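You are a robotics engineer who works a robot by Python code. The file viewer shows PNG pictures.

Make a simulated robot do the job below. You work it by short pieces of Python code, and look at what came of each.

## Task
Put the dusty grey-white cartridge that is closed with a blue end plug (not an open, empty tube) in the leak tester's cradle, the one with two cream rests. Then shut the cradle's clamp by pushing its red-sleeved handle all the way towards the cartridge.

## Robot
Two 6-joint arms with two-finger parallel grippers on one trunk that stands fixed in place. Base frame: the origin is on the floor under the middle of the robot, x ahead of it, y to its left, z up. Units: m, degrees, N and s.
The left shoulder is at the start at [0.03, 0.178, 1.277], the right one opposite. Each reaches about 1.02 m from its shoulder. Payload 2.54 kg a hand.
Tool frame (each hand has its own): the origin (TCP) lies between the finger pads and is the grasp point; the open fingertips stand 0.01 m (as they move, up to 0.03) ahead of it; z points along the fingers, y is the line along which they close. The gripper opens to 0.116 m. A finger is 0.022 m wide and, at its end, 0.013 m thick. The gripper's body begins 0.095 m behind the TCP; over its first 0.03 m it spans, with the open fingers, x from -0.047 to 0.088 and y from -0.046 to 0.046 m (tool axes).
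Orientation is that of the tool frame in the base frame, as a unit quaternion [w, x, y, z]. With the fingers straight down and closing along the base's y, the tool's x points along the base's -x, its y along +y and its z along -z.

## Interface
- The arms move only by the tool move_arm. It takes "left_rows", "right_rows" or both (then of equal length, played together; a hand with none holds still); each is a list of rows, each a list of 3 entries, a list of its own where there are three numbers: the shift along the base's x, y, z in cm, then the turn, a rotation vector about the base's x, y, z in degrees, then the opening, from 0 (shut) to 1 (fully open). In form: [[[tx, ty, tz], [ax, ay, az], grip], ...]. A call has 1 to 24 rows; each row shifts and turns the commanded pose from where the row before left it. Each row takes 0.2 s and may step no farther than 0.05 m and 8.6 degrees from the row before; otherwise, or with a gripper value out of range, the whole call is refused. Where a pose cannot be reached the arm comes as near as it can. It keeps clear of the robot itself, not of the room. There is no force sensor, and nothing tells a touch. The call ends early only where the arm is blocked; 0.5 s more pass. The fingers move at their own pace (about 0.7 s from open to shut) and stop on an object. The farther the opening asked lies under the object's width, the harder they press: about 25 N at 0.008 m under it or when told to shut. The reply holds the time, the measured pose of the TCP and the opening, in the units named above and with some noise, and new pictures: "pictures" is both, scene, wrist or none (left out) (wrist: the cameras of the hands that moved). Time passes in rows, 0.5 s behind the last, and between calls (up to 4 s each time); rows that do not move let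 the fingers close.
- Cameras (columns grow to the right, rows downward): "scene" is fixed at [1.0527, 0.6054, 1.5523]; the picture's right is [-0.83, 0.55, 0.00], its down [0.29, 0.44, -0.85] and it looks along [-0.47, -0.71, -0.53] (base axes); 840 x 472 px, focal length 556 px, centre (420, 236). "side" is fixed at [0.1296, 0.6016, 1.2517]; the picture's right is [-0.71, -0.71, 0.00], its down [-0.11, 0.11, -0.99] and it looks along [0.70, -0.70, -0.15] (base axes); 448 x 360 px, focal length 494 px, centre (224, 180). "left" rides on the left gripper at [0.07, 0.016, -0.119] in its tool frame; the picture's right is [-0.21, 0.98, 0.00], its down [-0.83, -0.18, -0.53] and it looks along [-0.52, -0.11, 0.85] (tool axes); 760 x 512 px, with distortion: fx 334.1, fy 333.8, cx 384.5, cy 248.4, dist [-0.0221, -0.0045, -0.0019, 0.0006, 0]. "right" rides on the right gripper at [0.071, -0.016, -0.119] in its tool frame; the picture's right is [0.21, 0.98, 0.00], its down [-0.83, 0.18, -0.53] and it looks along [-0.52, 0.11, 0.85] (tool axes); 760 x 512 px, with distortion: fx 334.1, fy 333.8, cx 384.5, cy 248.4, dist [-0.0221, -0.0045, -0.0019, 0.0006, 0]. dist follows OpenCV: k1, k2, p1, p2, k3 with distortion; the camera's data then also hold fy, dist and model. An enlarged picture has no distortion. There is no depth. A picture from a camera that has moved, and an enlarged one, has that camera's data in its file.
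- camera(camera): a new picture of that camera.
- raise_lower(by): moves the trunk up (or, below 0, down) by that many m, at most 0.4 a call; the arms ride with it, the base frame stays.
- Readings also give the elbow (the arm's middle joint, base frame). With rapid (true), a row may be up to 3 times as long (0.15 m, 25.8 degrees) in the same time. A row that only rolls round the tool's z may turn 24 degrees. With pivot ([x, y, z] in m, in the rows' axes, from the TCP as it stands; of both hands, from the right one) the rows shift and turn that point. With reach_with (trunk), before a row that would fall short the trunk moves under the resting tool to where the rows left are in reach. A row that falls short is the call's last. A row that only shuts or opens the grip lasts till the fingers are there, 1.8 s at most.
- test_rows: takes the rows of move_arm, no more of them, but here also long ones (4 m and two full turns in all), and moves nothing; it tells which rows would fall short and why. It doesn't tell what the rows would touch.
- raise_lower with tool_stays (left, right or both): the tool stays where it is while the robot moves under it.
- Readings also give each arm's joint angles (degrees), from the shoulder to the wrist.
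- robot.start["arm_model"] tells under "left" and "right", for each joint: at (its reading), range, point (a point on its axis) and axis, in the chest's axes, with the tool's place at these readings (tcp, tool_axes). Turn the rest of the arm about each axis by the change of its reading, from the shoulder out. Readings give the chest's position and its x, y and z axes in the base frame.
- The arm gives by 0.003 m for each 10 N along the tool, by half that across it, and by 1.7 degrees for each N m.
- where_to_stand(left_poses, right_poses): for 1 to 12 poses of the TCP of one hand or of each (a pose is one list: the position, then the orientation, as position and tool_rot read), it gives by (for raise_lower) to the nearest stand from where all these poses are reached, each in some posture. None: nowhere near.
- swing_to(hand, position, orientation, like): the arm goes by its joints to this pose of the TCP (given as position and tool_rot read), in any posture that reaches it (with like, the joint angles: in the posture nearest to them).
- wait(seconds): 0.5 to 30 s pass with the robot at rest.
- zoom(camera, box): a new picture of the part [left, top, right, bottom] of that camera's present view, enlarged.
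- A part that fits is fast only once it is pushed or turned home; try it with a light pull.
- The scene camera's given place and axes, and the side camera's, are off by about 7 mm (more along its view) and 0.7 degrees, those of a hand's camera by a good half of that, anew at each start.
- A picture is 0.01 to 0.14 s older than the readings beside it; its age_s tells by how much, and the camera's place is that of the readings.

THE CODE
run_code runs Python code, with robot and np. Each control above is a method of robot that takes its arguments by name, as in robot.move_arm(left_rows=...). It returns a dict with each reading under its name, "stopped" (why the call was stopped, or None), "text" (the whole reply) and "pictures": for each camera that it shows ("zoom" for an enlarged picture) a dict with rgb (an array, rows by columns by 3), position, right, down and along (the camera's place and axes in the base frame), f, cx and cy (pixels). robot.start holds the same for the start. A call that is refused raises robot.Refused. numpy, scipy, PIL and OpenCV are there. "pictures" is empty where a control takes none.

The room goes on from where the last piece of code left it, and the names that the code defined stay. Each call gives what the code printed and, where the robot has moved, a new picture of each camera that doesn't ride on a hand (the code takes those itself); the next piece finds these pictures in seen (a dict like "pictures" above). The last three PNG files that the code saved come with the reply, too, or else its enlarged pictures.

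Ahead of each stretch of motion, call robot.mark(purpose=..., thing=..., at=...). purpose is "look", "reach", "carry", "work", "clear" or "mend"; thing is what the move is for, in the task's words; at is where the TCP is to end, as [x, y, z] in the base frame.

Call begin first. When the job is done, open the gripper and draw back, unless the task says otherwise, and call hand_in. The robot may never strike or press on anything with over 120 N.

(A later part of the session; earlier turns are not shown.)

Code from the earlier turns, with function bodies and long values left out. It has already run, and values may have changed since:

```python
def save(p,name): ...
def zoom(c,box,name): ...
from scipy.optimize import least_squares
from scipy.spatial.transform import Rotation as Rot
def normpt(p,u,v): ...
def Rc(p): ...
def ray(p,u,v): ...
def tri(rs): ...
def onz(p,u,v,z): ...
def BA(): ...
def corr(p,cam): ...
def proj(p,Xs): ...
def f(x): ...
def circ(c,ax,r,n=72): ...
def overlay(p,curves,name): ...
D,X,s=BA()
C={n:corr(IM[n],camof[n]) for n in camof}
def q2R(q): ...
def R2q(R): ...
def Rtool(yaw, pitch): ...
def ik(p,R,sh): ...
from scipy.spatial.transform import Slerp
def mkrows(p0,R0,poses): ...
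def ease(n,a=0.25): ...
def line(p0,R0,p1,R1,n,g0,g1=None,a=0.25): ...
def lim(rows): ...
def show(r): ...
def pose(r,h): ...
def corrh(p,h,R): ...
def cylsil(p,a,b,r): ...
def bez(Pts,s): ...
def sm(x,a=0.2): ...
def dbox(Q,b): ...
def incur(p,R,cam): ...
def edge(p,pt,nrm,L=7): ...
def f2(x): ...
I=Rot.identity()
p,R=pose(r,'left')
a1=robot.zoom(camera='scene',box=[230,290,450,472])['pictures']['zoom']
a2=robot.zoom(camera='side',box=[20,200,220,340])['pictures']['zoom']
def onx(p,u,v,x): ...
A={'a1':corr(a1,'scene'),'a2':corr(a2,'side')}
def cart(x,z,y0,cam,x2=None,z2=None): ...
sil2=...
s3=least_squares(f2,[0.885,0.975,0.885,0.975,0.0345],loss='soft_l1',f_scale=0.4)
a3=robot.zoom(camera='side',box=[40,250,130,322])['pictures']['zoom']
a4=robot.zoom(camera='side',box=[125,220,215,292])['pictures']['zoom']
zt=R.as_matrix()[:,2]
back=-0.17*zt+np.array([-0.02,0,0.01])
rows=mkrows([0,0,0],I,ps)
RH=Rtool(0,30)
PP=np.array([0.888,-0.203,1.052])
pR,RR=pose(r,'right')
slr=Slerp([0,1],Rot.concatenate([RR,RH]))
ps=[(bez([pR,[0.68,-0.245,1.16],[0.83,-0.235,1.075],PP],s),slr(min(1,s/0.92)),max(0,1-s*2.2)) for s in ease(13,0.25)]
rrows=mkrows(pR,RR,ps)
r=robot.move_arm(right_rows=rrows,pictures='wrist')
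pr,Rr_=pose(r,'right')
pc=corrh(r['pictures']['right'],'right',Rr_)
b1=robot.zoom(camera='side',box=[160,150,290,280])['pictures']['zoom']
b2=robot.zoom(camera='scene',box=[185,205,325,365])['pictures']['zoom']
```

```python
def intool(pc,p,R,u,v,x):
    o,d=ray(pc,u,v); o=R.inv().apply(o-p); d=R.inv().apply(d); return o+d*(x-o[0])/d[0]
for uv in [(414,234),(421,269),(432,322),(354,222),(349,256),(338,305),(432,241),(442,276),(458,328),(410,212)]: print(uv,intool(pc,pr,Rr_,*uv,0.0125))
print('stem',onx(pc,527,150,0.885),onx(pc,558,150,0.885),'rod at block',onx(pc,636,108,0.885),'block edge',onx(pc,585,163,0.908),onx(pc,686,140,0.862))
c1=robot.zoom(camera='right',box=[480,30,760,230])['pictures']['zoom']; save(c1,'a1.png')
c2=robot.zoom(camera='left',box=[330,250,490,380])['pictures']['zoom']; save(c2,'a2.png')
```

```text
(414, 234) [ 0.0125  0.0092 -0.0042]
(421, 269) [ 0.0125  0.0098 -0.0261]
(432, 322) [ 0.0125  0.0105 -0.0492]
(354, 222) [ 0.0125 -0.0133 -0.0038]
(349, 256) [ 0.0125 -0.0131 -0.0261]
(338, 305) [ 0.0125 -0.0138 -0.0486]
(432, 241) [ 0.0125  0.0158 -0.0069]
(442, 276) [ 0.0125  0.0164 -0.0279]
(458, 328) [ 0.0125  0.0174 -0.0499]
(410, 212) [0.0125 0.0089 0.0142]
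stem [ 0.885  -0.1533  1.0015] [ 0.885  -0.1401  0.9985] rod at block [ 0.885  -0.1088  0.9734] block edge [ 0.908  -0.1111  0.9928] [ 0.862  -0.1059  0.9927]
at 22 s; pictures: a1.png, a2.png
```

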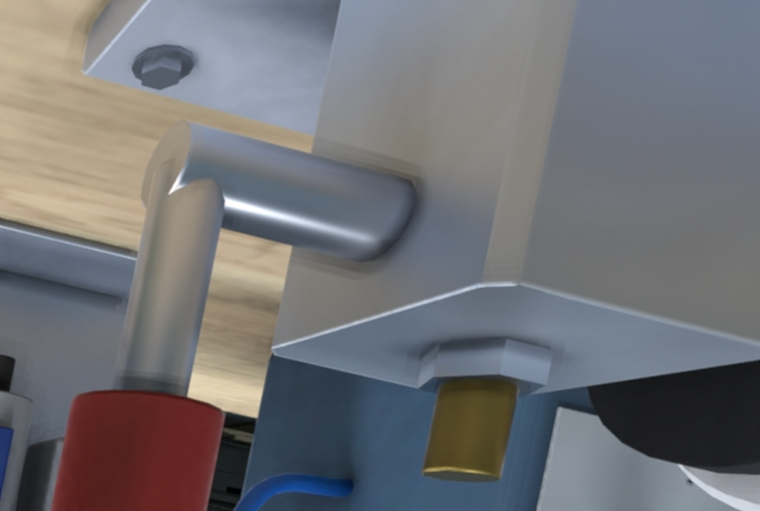

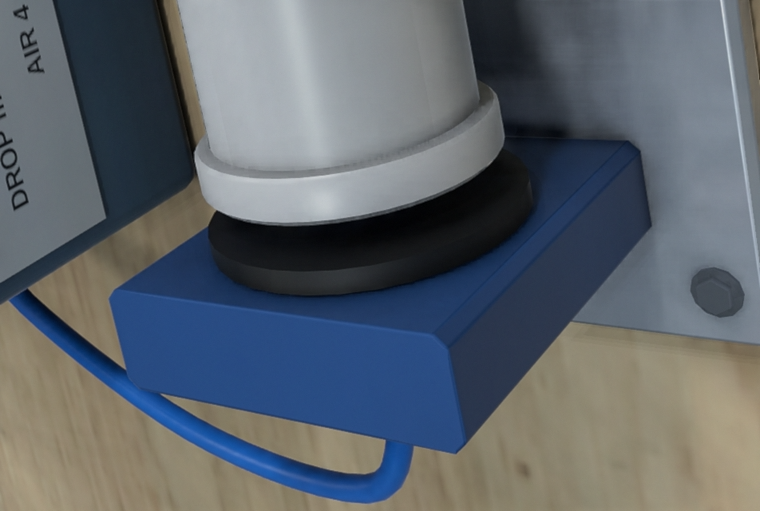

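```python
robot.mark(purpose='work',thing='red-sleeved handle of the clamp',at=[0.887,-0.146,1.052])
st=[1.2,1.2,0.7,0.6,0.6,0.5,0.4,0.3,0.15]
print(sum(st))
r=robot.move_arm(right_rows=[[[0,s,0],[0,0,0],0] for s in st],pictures='wrist'); show(r)
def state(r):
    pr,Rr_=pose(r,'right')
    c1=robot.zoom(camera='right',box=[330,40,690,400])['pictures']['zoom']; save(c1,'a1.png')
    c2=robot.zoom(camera='left',box=[330,250,490,380])['pictures']['zoom']; save(c2,'a2.png')
    b2=robot.zoom(camera='scene',box=[205,225,325,365])['pictures']['zoom']; save(b2,'a3.png')
    im=b2['rgb'].astype(int); m=(im[...,0]>170)&(im[...,0]-im[...,1]>40)&(im[...,0]-im[...,2]>30)&(im[...,1]>90)&(abs(im[...,1]-im[...,2])<25)
    from scipy.ndimage import label,center_of_mass
    lb,n=label(m); k=np.argmax(np.bincount(lb.ravel())[1:])+1; v,u=center_of_mass(lb==k)
    print('handle top px',u,v,(lb==k).sum(),onz(corr(b2,'scene'),u,v,1.0943))
    return corrh(c1,'right',Rr_),c2,b2
S1=state(r)
```

```text
5.6499999999999995
time_s: 24.1
left_position: [0.7788, 0.1866, 1.1186]
left_tool_rot: [0.075, -0.637, 0.704, -0.306]
left_opening: 0.1001
left_joint angles: [8.4, 38.3, 0.0, 108.8, 26.7, 63.6, 69.6]
left_elbow: [0.246, 0.2105, 1.4265]
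right_position: [0.8867, -0.1518, 1.0527]
right_tool_rot: [0.5, 0.0, 0.866, -0.001]
right_opening: 0.0001
right_joint angles: [-2.6, 51.1, 0.0, 125.5, -4.9, 29.9, 5.5]
right_elbow: [0.3045, -0.1662, 1.3709]
right joints allow a turn about the tool's z of: [160.0, -180.0]
trunk travel left (down, up): [-0.195, 0.345]
chest position: [0.0052, -0.0014, 1.1467]
chest axes: [[1.0, -0.0004, -0.0039], [0.0004, 1.0, 0.0009], [0.0039, -0.0009, 1.0]]
handle top px 347.43617021276594 64.51718494271685 1222 [ 0.8855 -0.124   1.0943]
at 24 s; pictures: scene, side, a1.png, a2.png, a3.png
```

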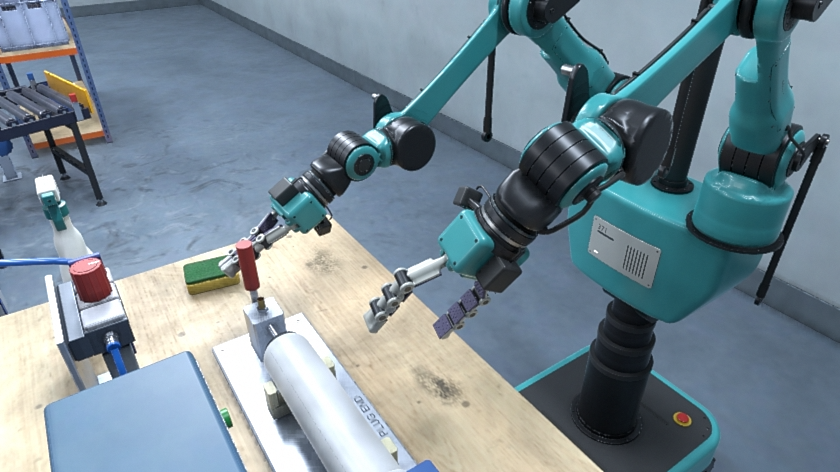

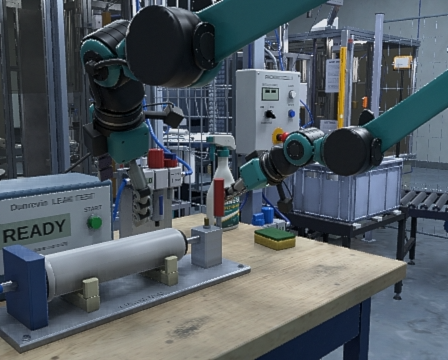

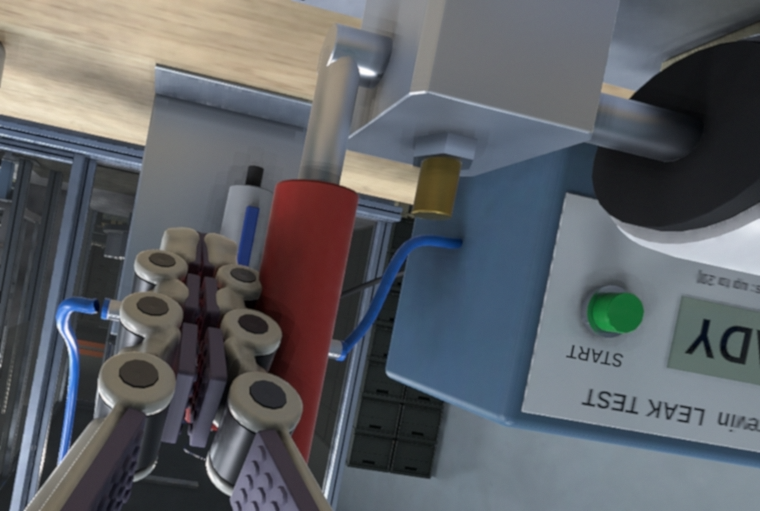

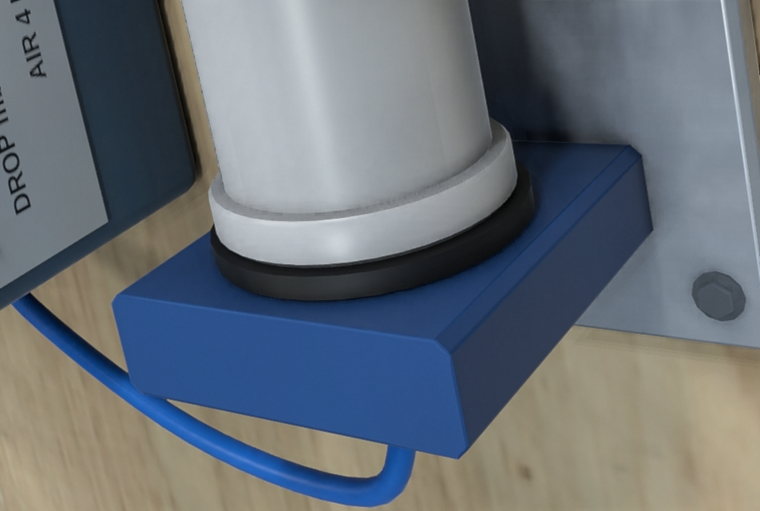

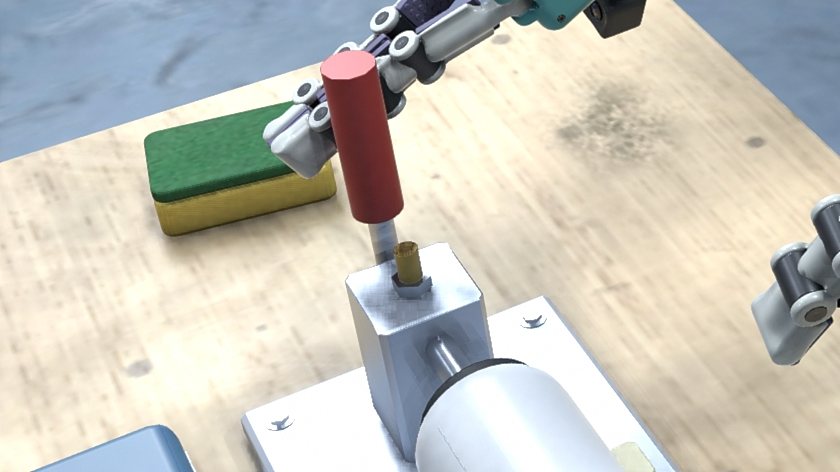

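```python
r=robot.move_arm(right_rows=[[[0,0.2,0],[0,0,0],0],[[0,0.15,0],[0,0,0],0]],pictures='wrist'); show(r)
S2=state(r)
```

```text
time_s: 24.8
left_position: [0.7789, 0.1864, 1.1186]
left_tool_rot: [0.075, -0.637, 0.704, -0.305]
left_opening: 0.1001
left_joint angles: [8.4, 38.3, 0.0, 108.9, 26.7, 63.6, 69.6]
left_elbow: [0.246, 0.2105, 1.4265]
right_position: [0.8867, -0.1513, 1.0527]
right_tool_rot: [0.5, 0.001, 0.866, -0.001]
right_opening: 0.0001
right_joint angles: [-2.7, 51.1, 0.0, 125.5, -5.2, 29.9, 5.8]
right_elbow: [0.3072, -0.1642, 1.3686]
right joints allow a turn about the tool's z of: [160.0, -180.0]
trunk travel left (down, up): [-0.195, 0.345]
chest position: [0.004, -0.0022, 1.1454]
chest axes: [[1.0, -0.0003, -0.004], [0.0003, 1.0, 0.0015], [0.004, -0.0015, 1.0]]
handle top px 347.4229508196721 64.54016393442623 1220 [ 0.8855 -0.124   1.0943]
at 25 s; pictures: scene, side, a1.png, a2.png, a3.png
```

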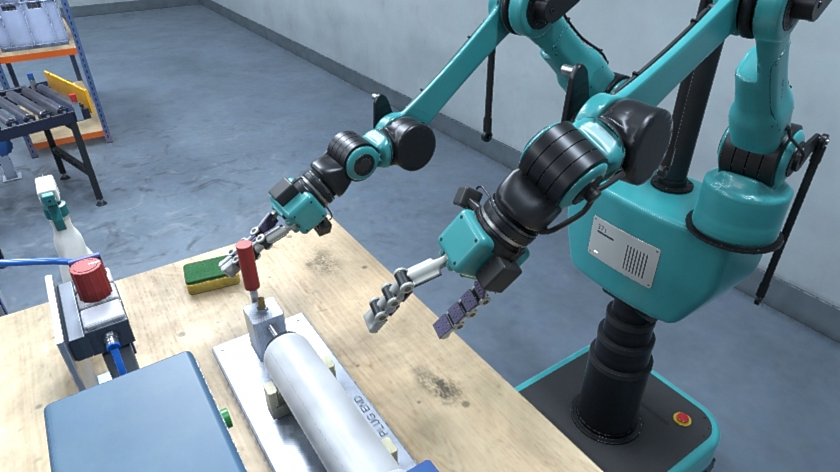

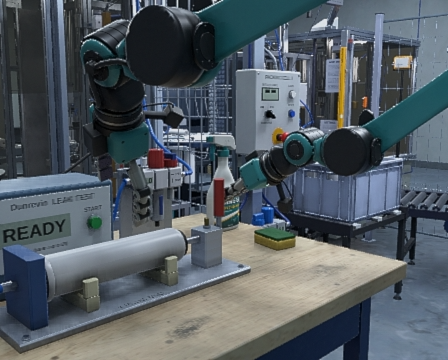

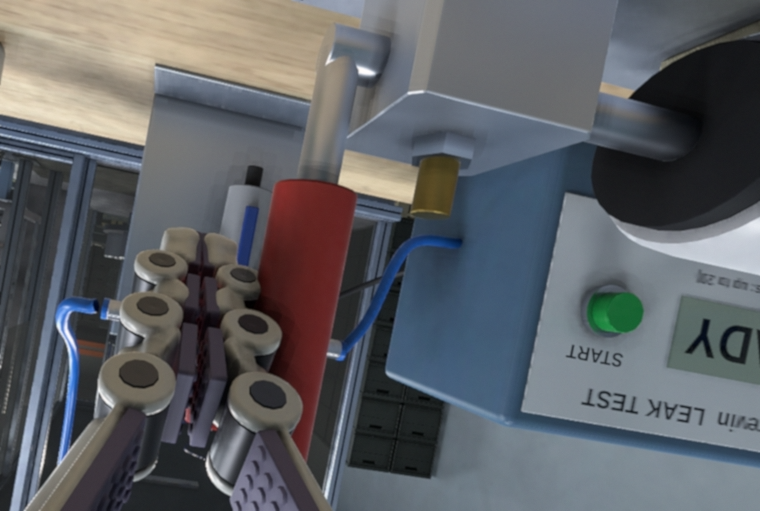

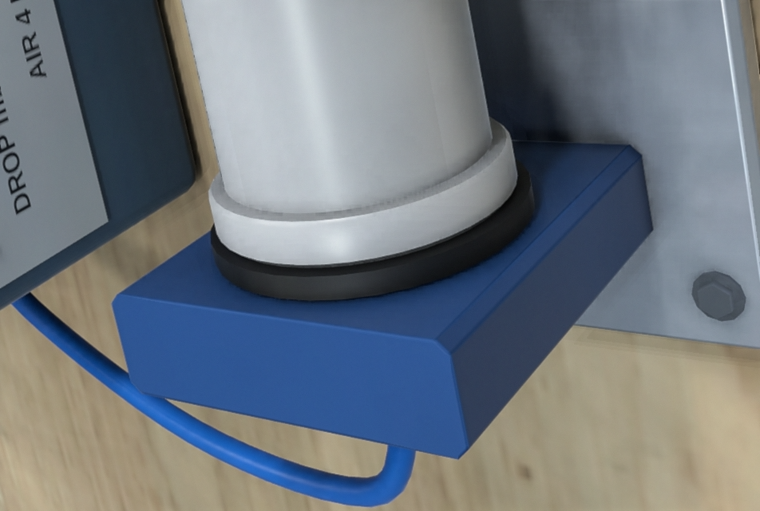

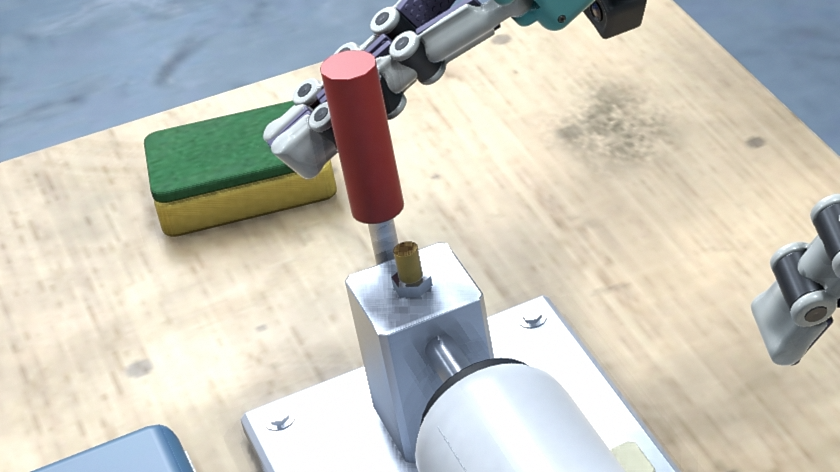

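```python
e1=robot.zoom(camera='side',box=[25,245,85,305])['pictures']['zoom']; save(e1,'a1.png')
e2=robot.zoom(camera='left',box=[360,265,460,335])['pictures']['zoom']; save(e2,'a2.png')
e3=robot.zoom(camera='side',box=[165,205,240,275])['pictures']['zoom']; save(e3,'a3.png')
```

```text
at 25 s; pictures: a1.png, a2.png, a3.png
```

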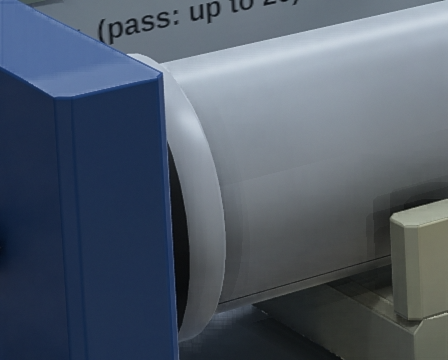

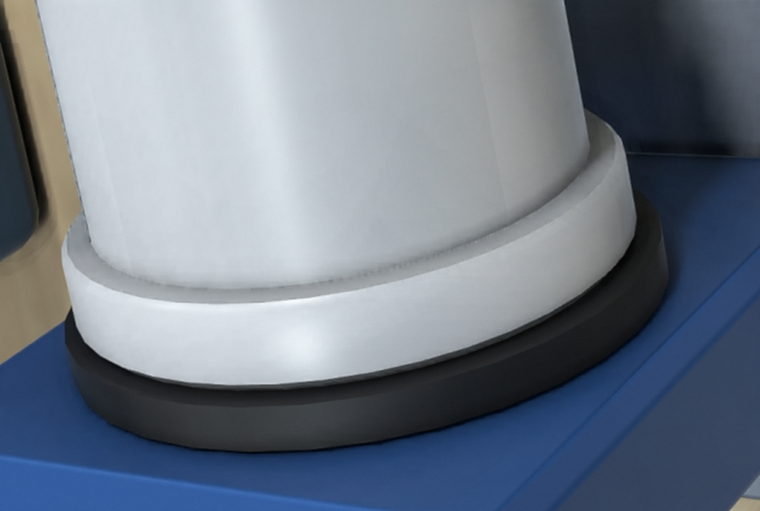

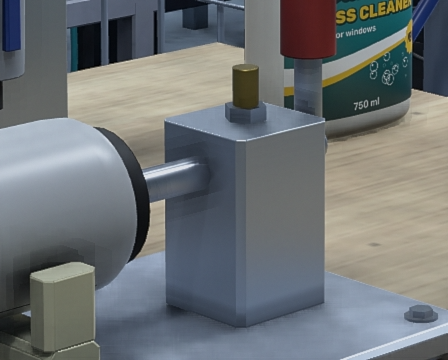

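```python
pr,Rr_=pose(r,'right')
end=np.array([-0.14,-0.07,0.09])
robot.mark(purpose='clear',thing='red-sleeved handle of the clamp',at=[float(a) for a in pr+end])
ss=ease(9,0.3)
ps=[(bez([[0,0,0],[0,-0.055,0],[-0.04,-0.065,0.03],end],s),I,float(np.clip((s-0.6)/0.3,0,1))) for s in ss]
rows=mkrows([0,0,0],I,ps); print(lim(rows)); print([(np.round(a,3),round(g,2)) for a,_,g in ps])
r=robot.move_arm(right_rows=rows,pictures='wrist'); show(r)
S3=state(r); save(r['pictures']['right'],'a1.png')
```

```text
(np.float64(3.7189871594399224), np.float64(0.0))
[(array([-0.   , -0.007,  0.   ]), 0.0), (array([-0.002, -0.02 ,  0.002]), 0.0), (array([-0.01 , -0.036,  0.007]), 0.0), (array([-0.023, -0.049,  0.016]), 0.0), (array([-0.043, -0.058,  0.03 ]), 0.0), (array([-0.07 , -0.064,  0.047]), 0.41), (array([-0.102, -0.068,  0.067]), 0.87), (array([-0.127, -0.069,  0.082]), 1.0), (array([-0.14, -0.07,  0.09]), 1.0)]
time_s: 27.0
left_position: [0.778, 0.1887, 1.1192]
left_tool_rot: [0.075, -0.637, 0.703, -0.307]
left_opening: 0.1001
left_joint angles: [8.4, 38.4, 0.0, 108.8, 26.7, 63.6, 69.6]
left_elbow: [0.2448, 0.2097, 1.4242]
right_position: [0.7459, -0.215, 1.1431]
right_tool_rot: [0.498, 0.0, 0.867, -0.002]
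right_opening: 0.1159
right_joint angles: [4.0, 24.1, 0.0, 128.0, 6.6, 30.1, -7.9]
right_elbow: [0.1744, -0.1872, 1.468]
right joints allow a turn about the tool's z of: [180.0, -160.0]
trunk travel left (down, up): [-0.195, 0.345]
chest position: [0.0044, 0.0008, 1.1455]
chest axes: [[1.0, 0.0, -0.0033], [0.0, 1.0, -0.0001], [0.0033, 0.0001, 1.0]]
handle top px 347.4345679012346 64.5201646090535 1215 [ 0.8855 -0.124   1.0943]
at 27 s; pictures: scene, side, a2.png, a3.png, a1.png
```

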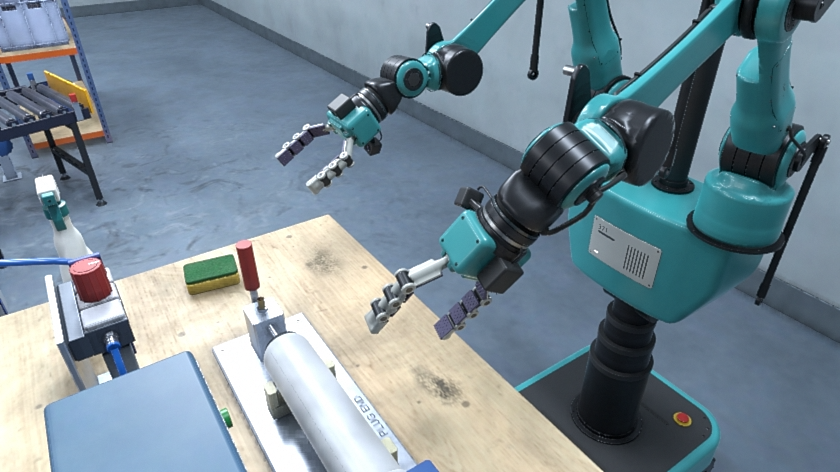

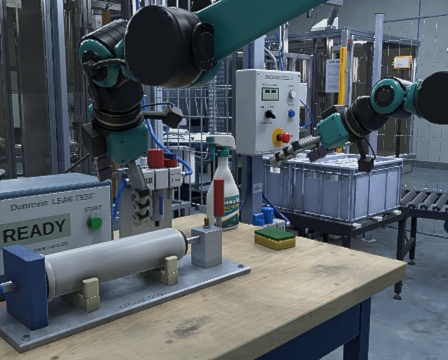

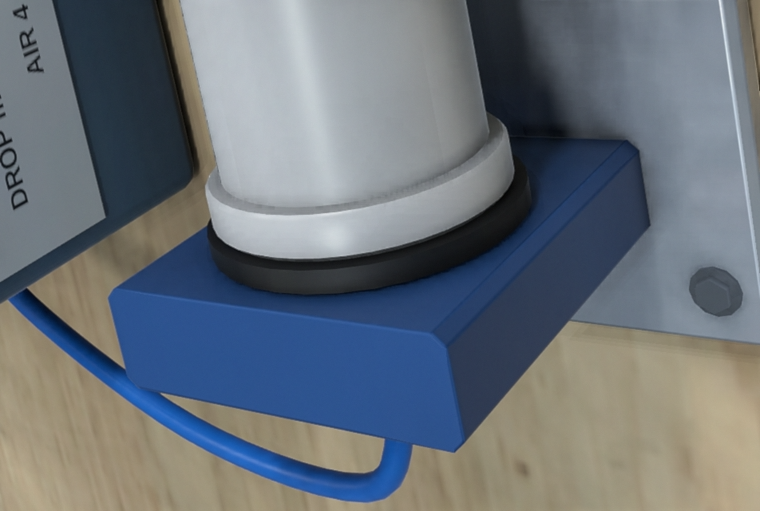

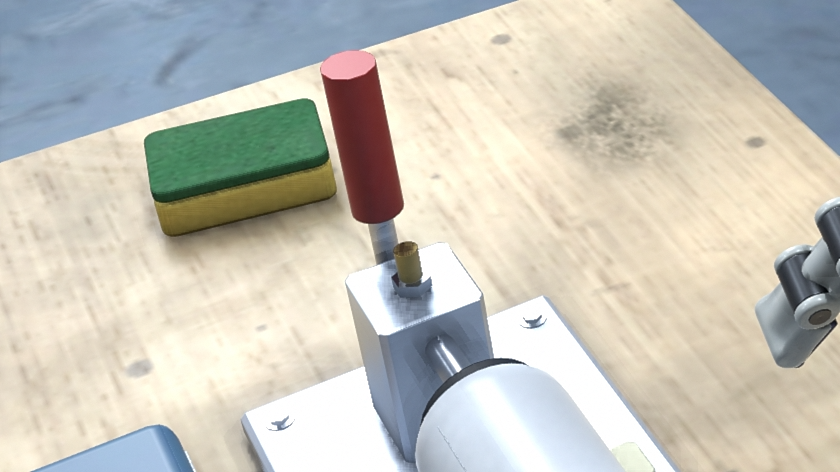

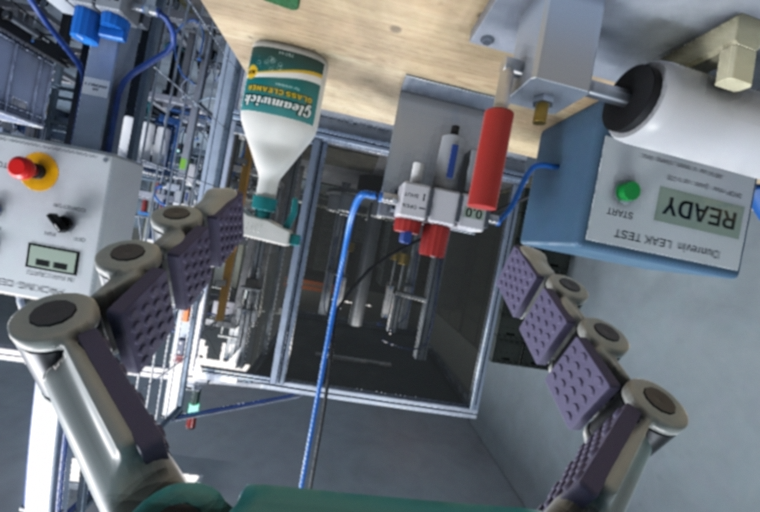

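Request:
hand_in()

```text
Handed in.
```

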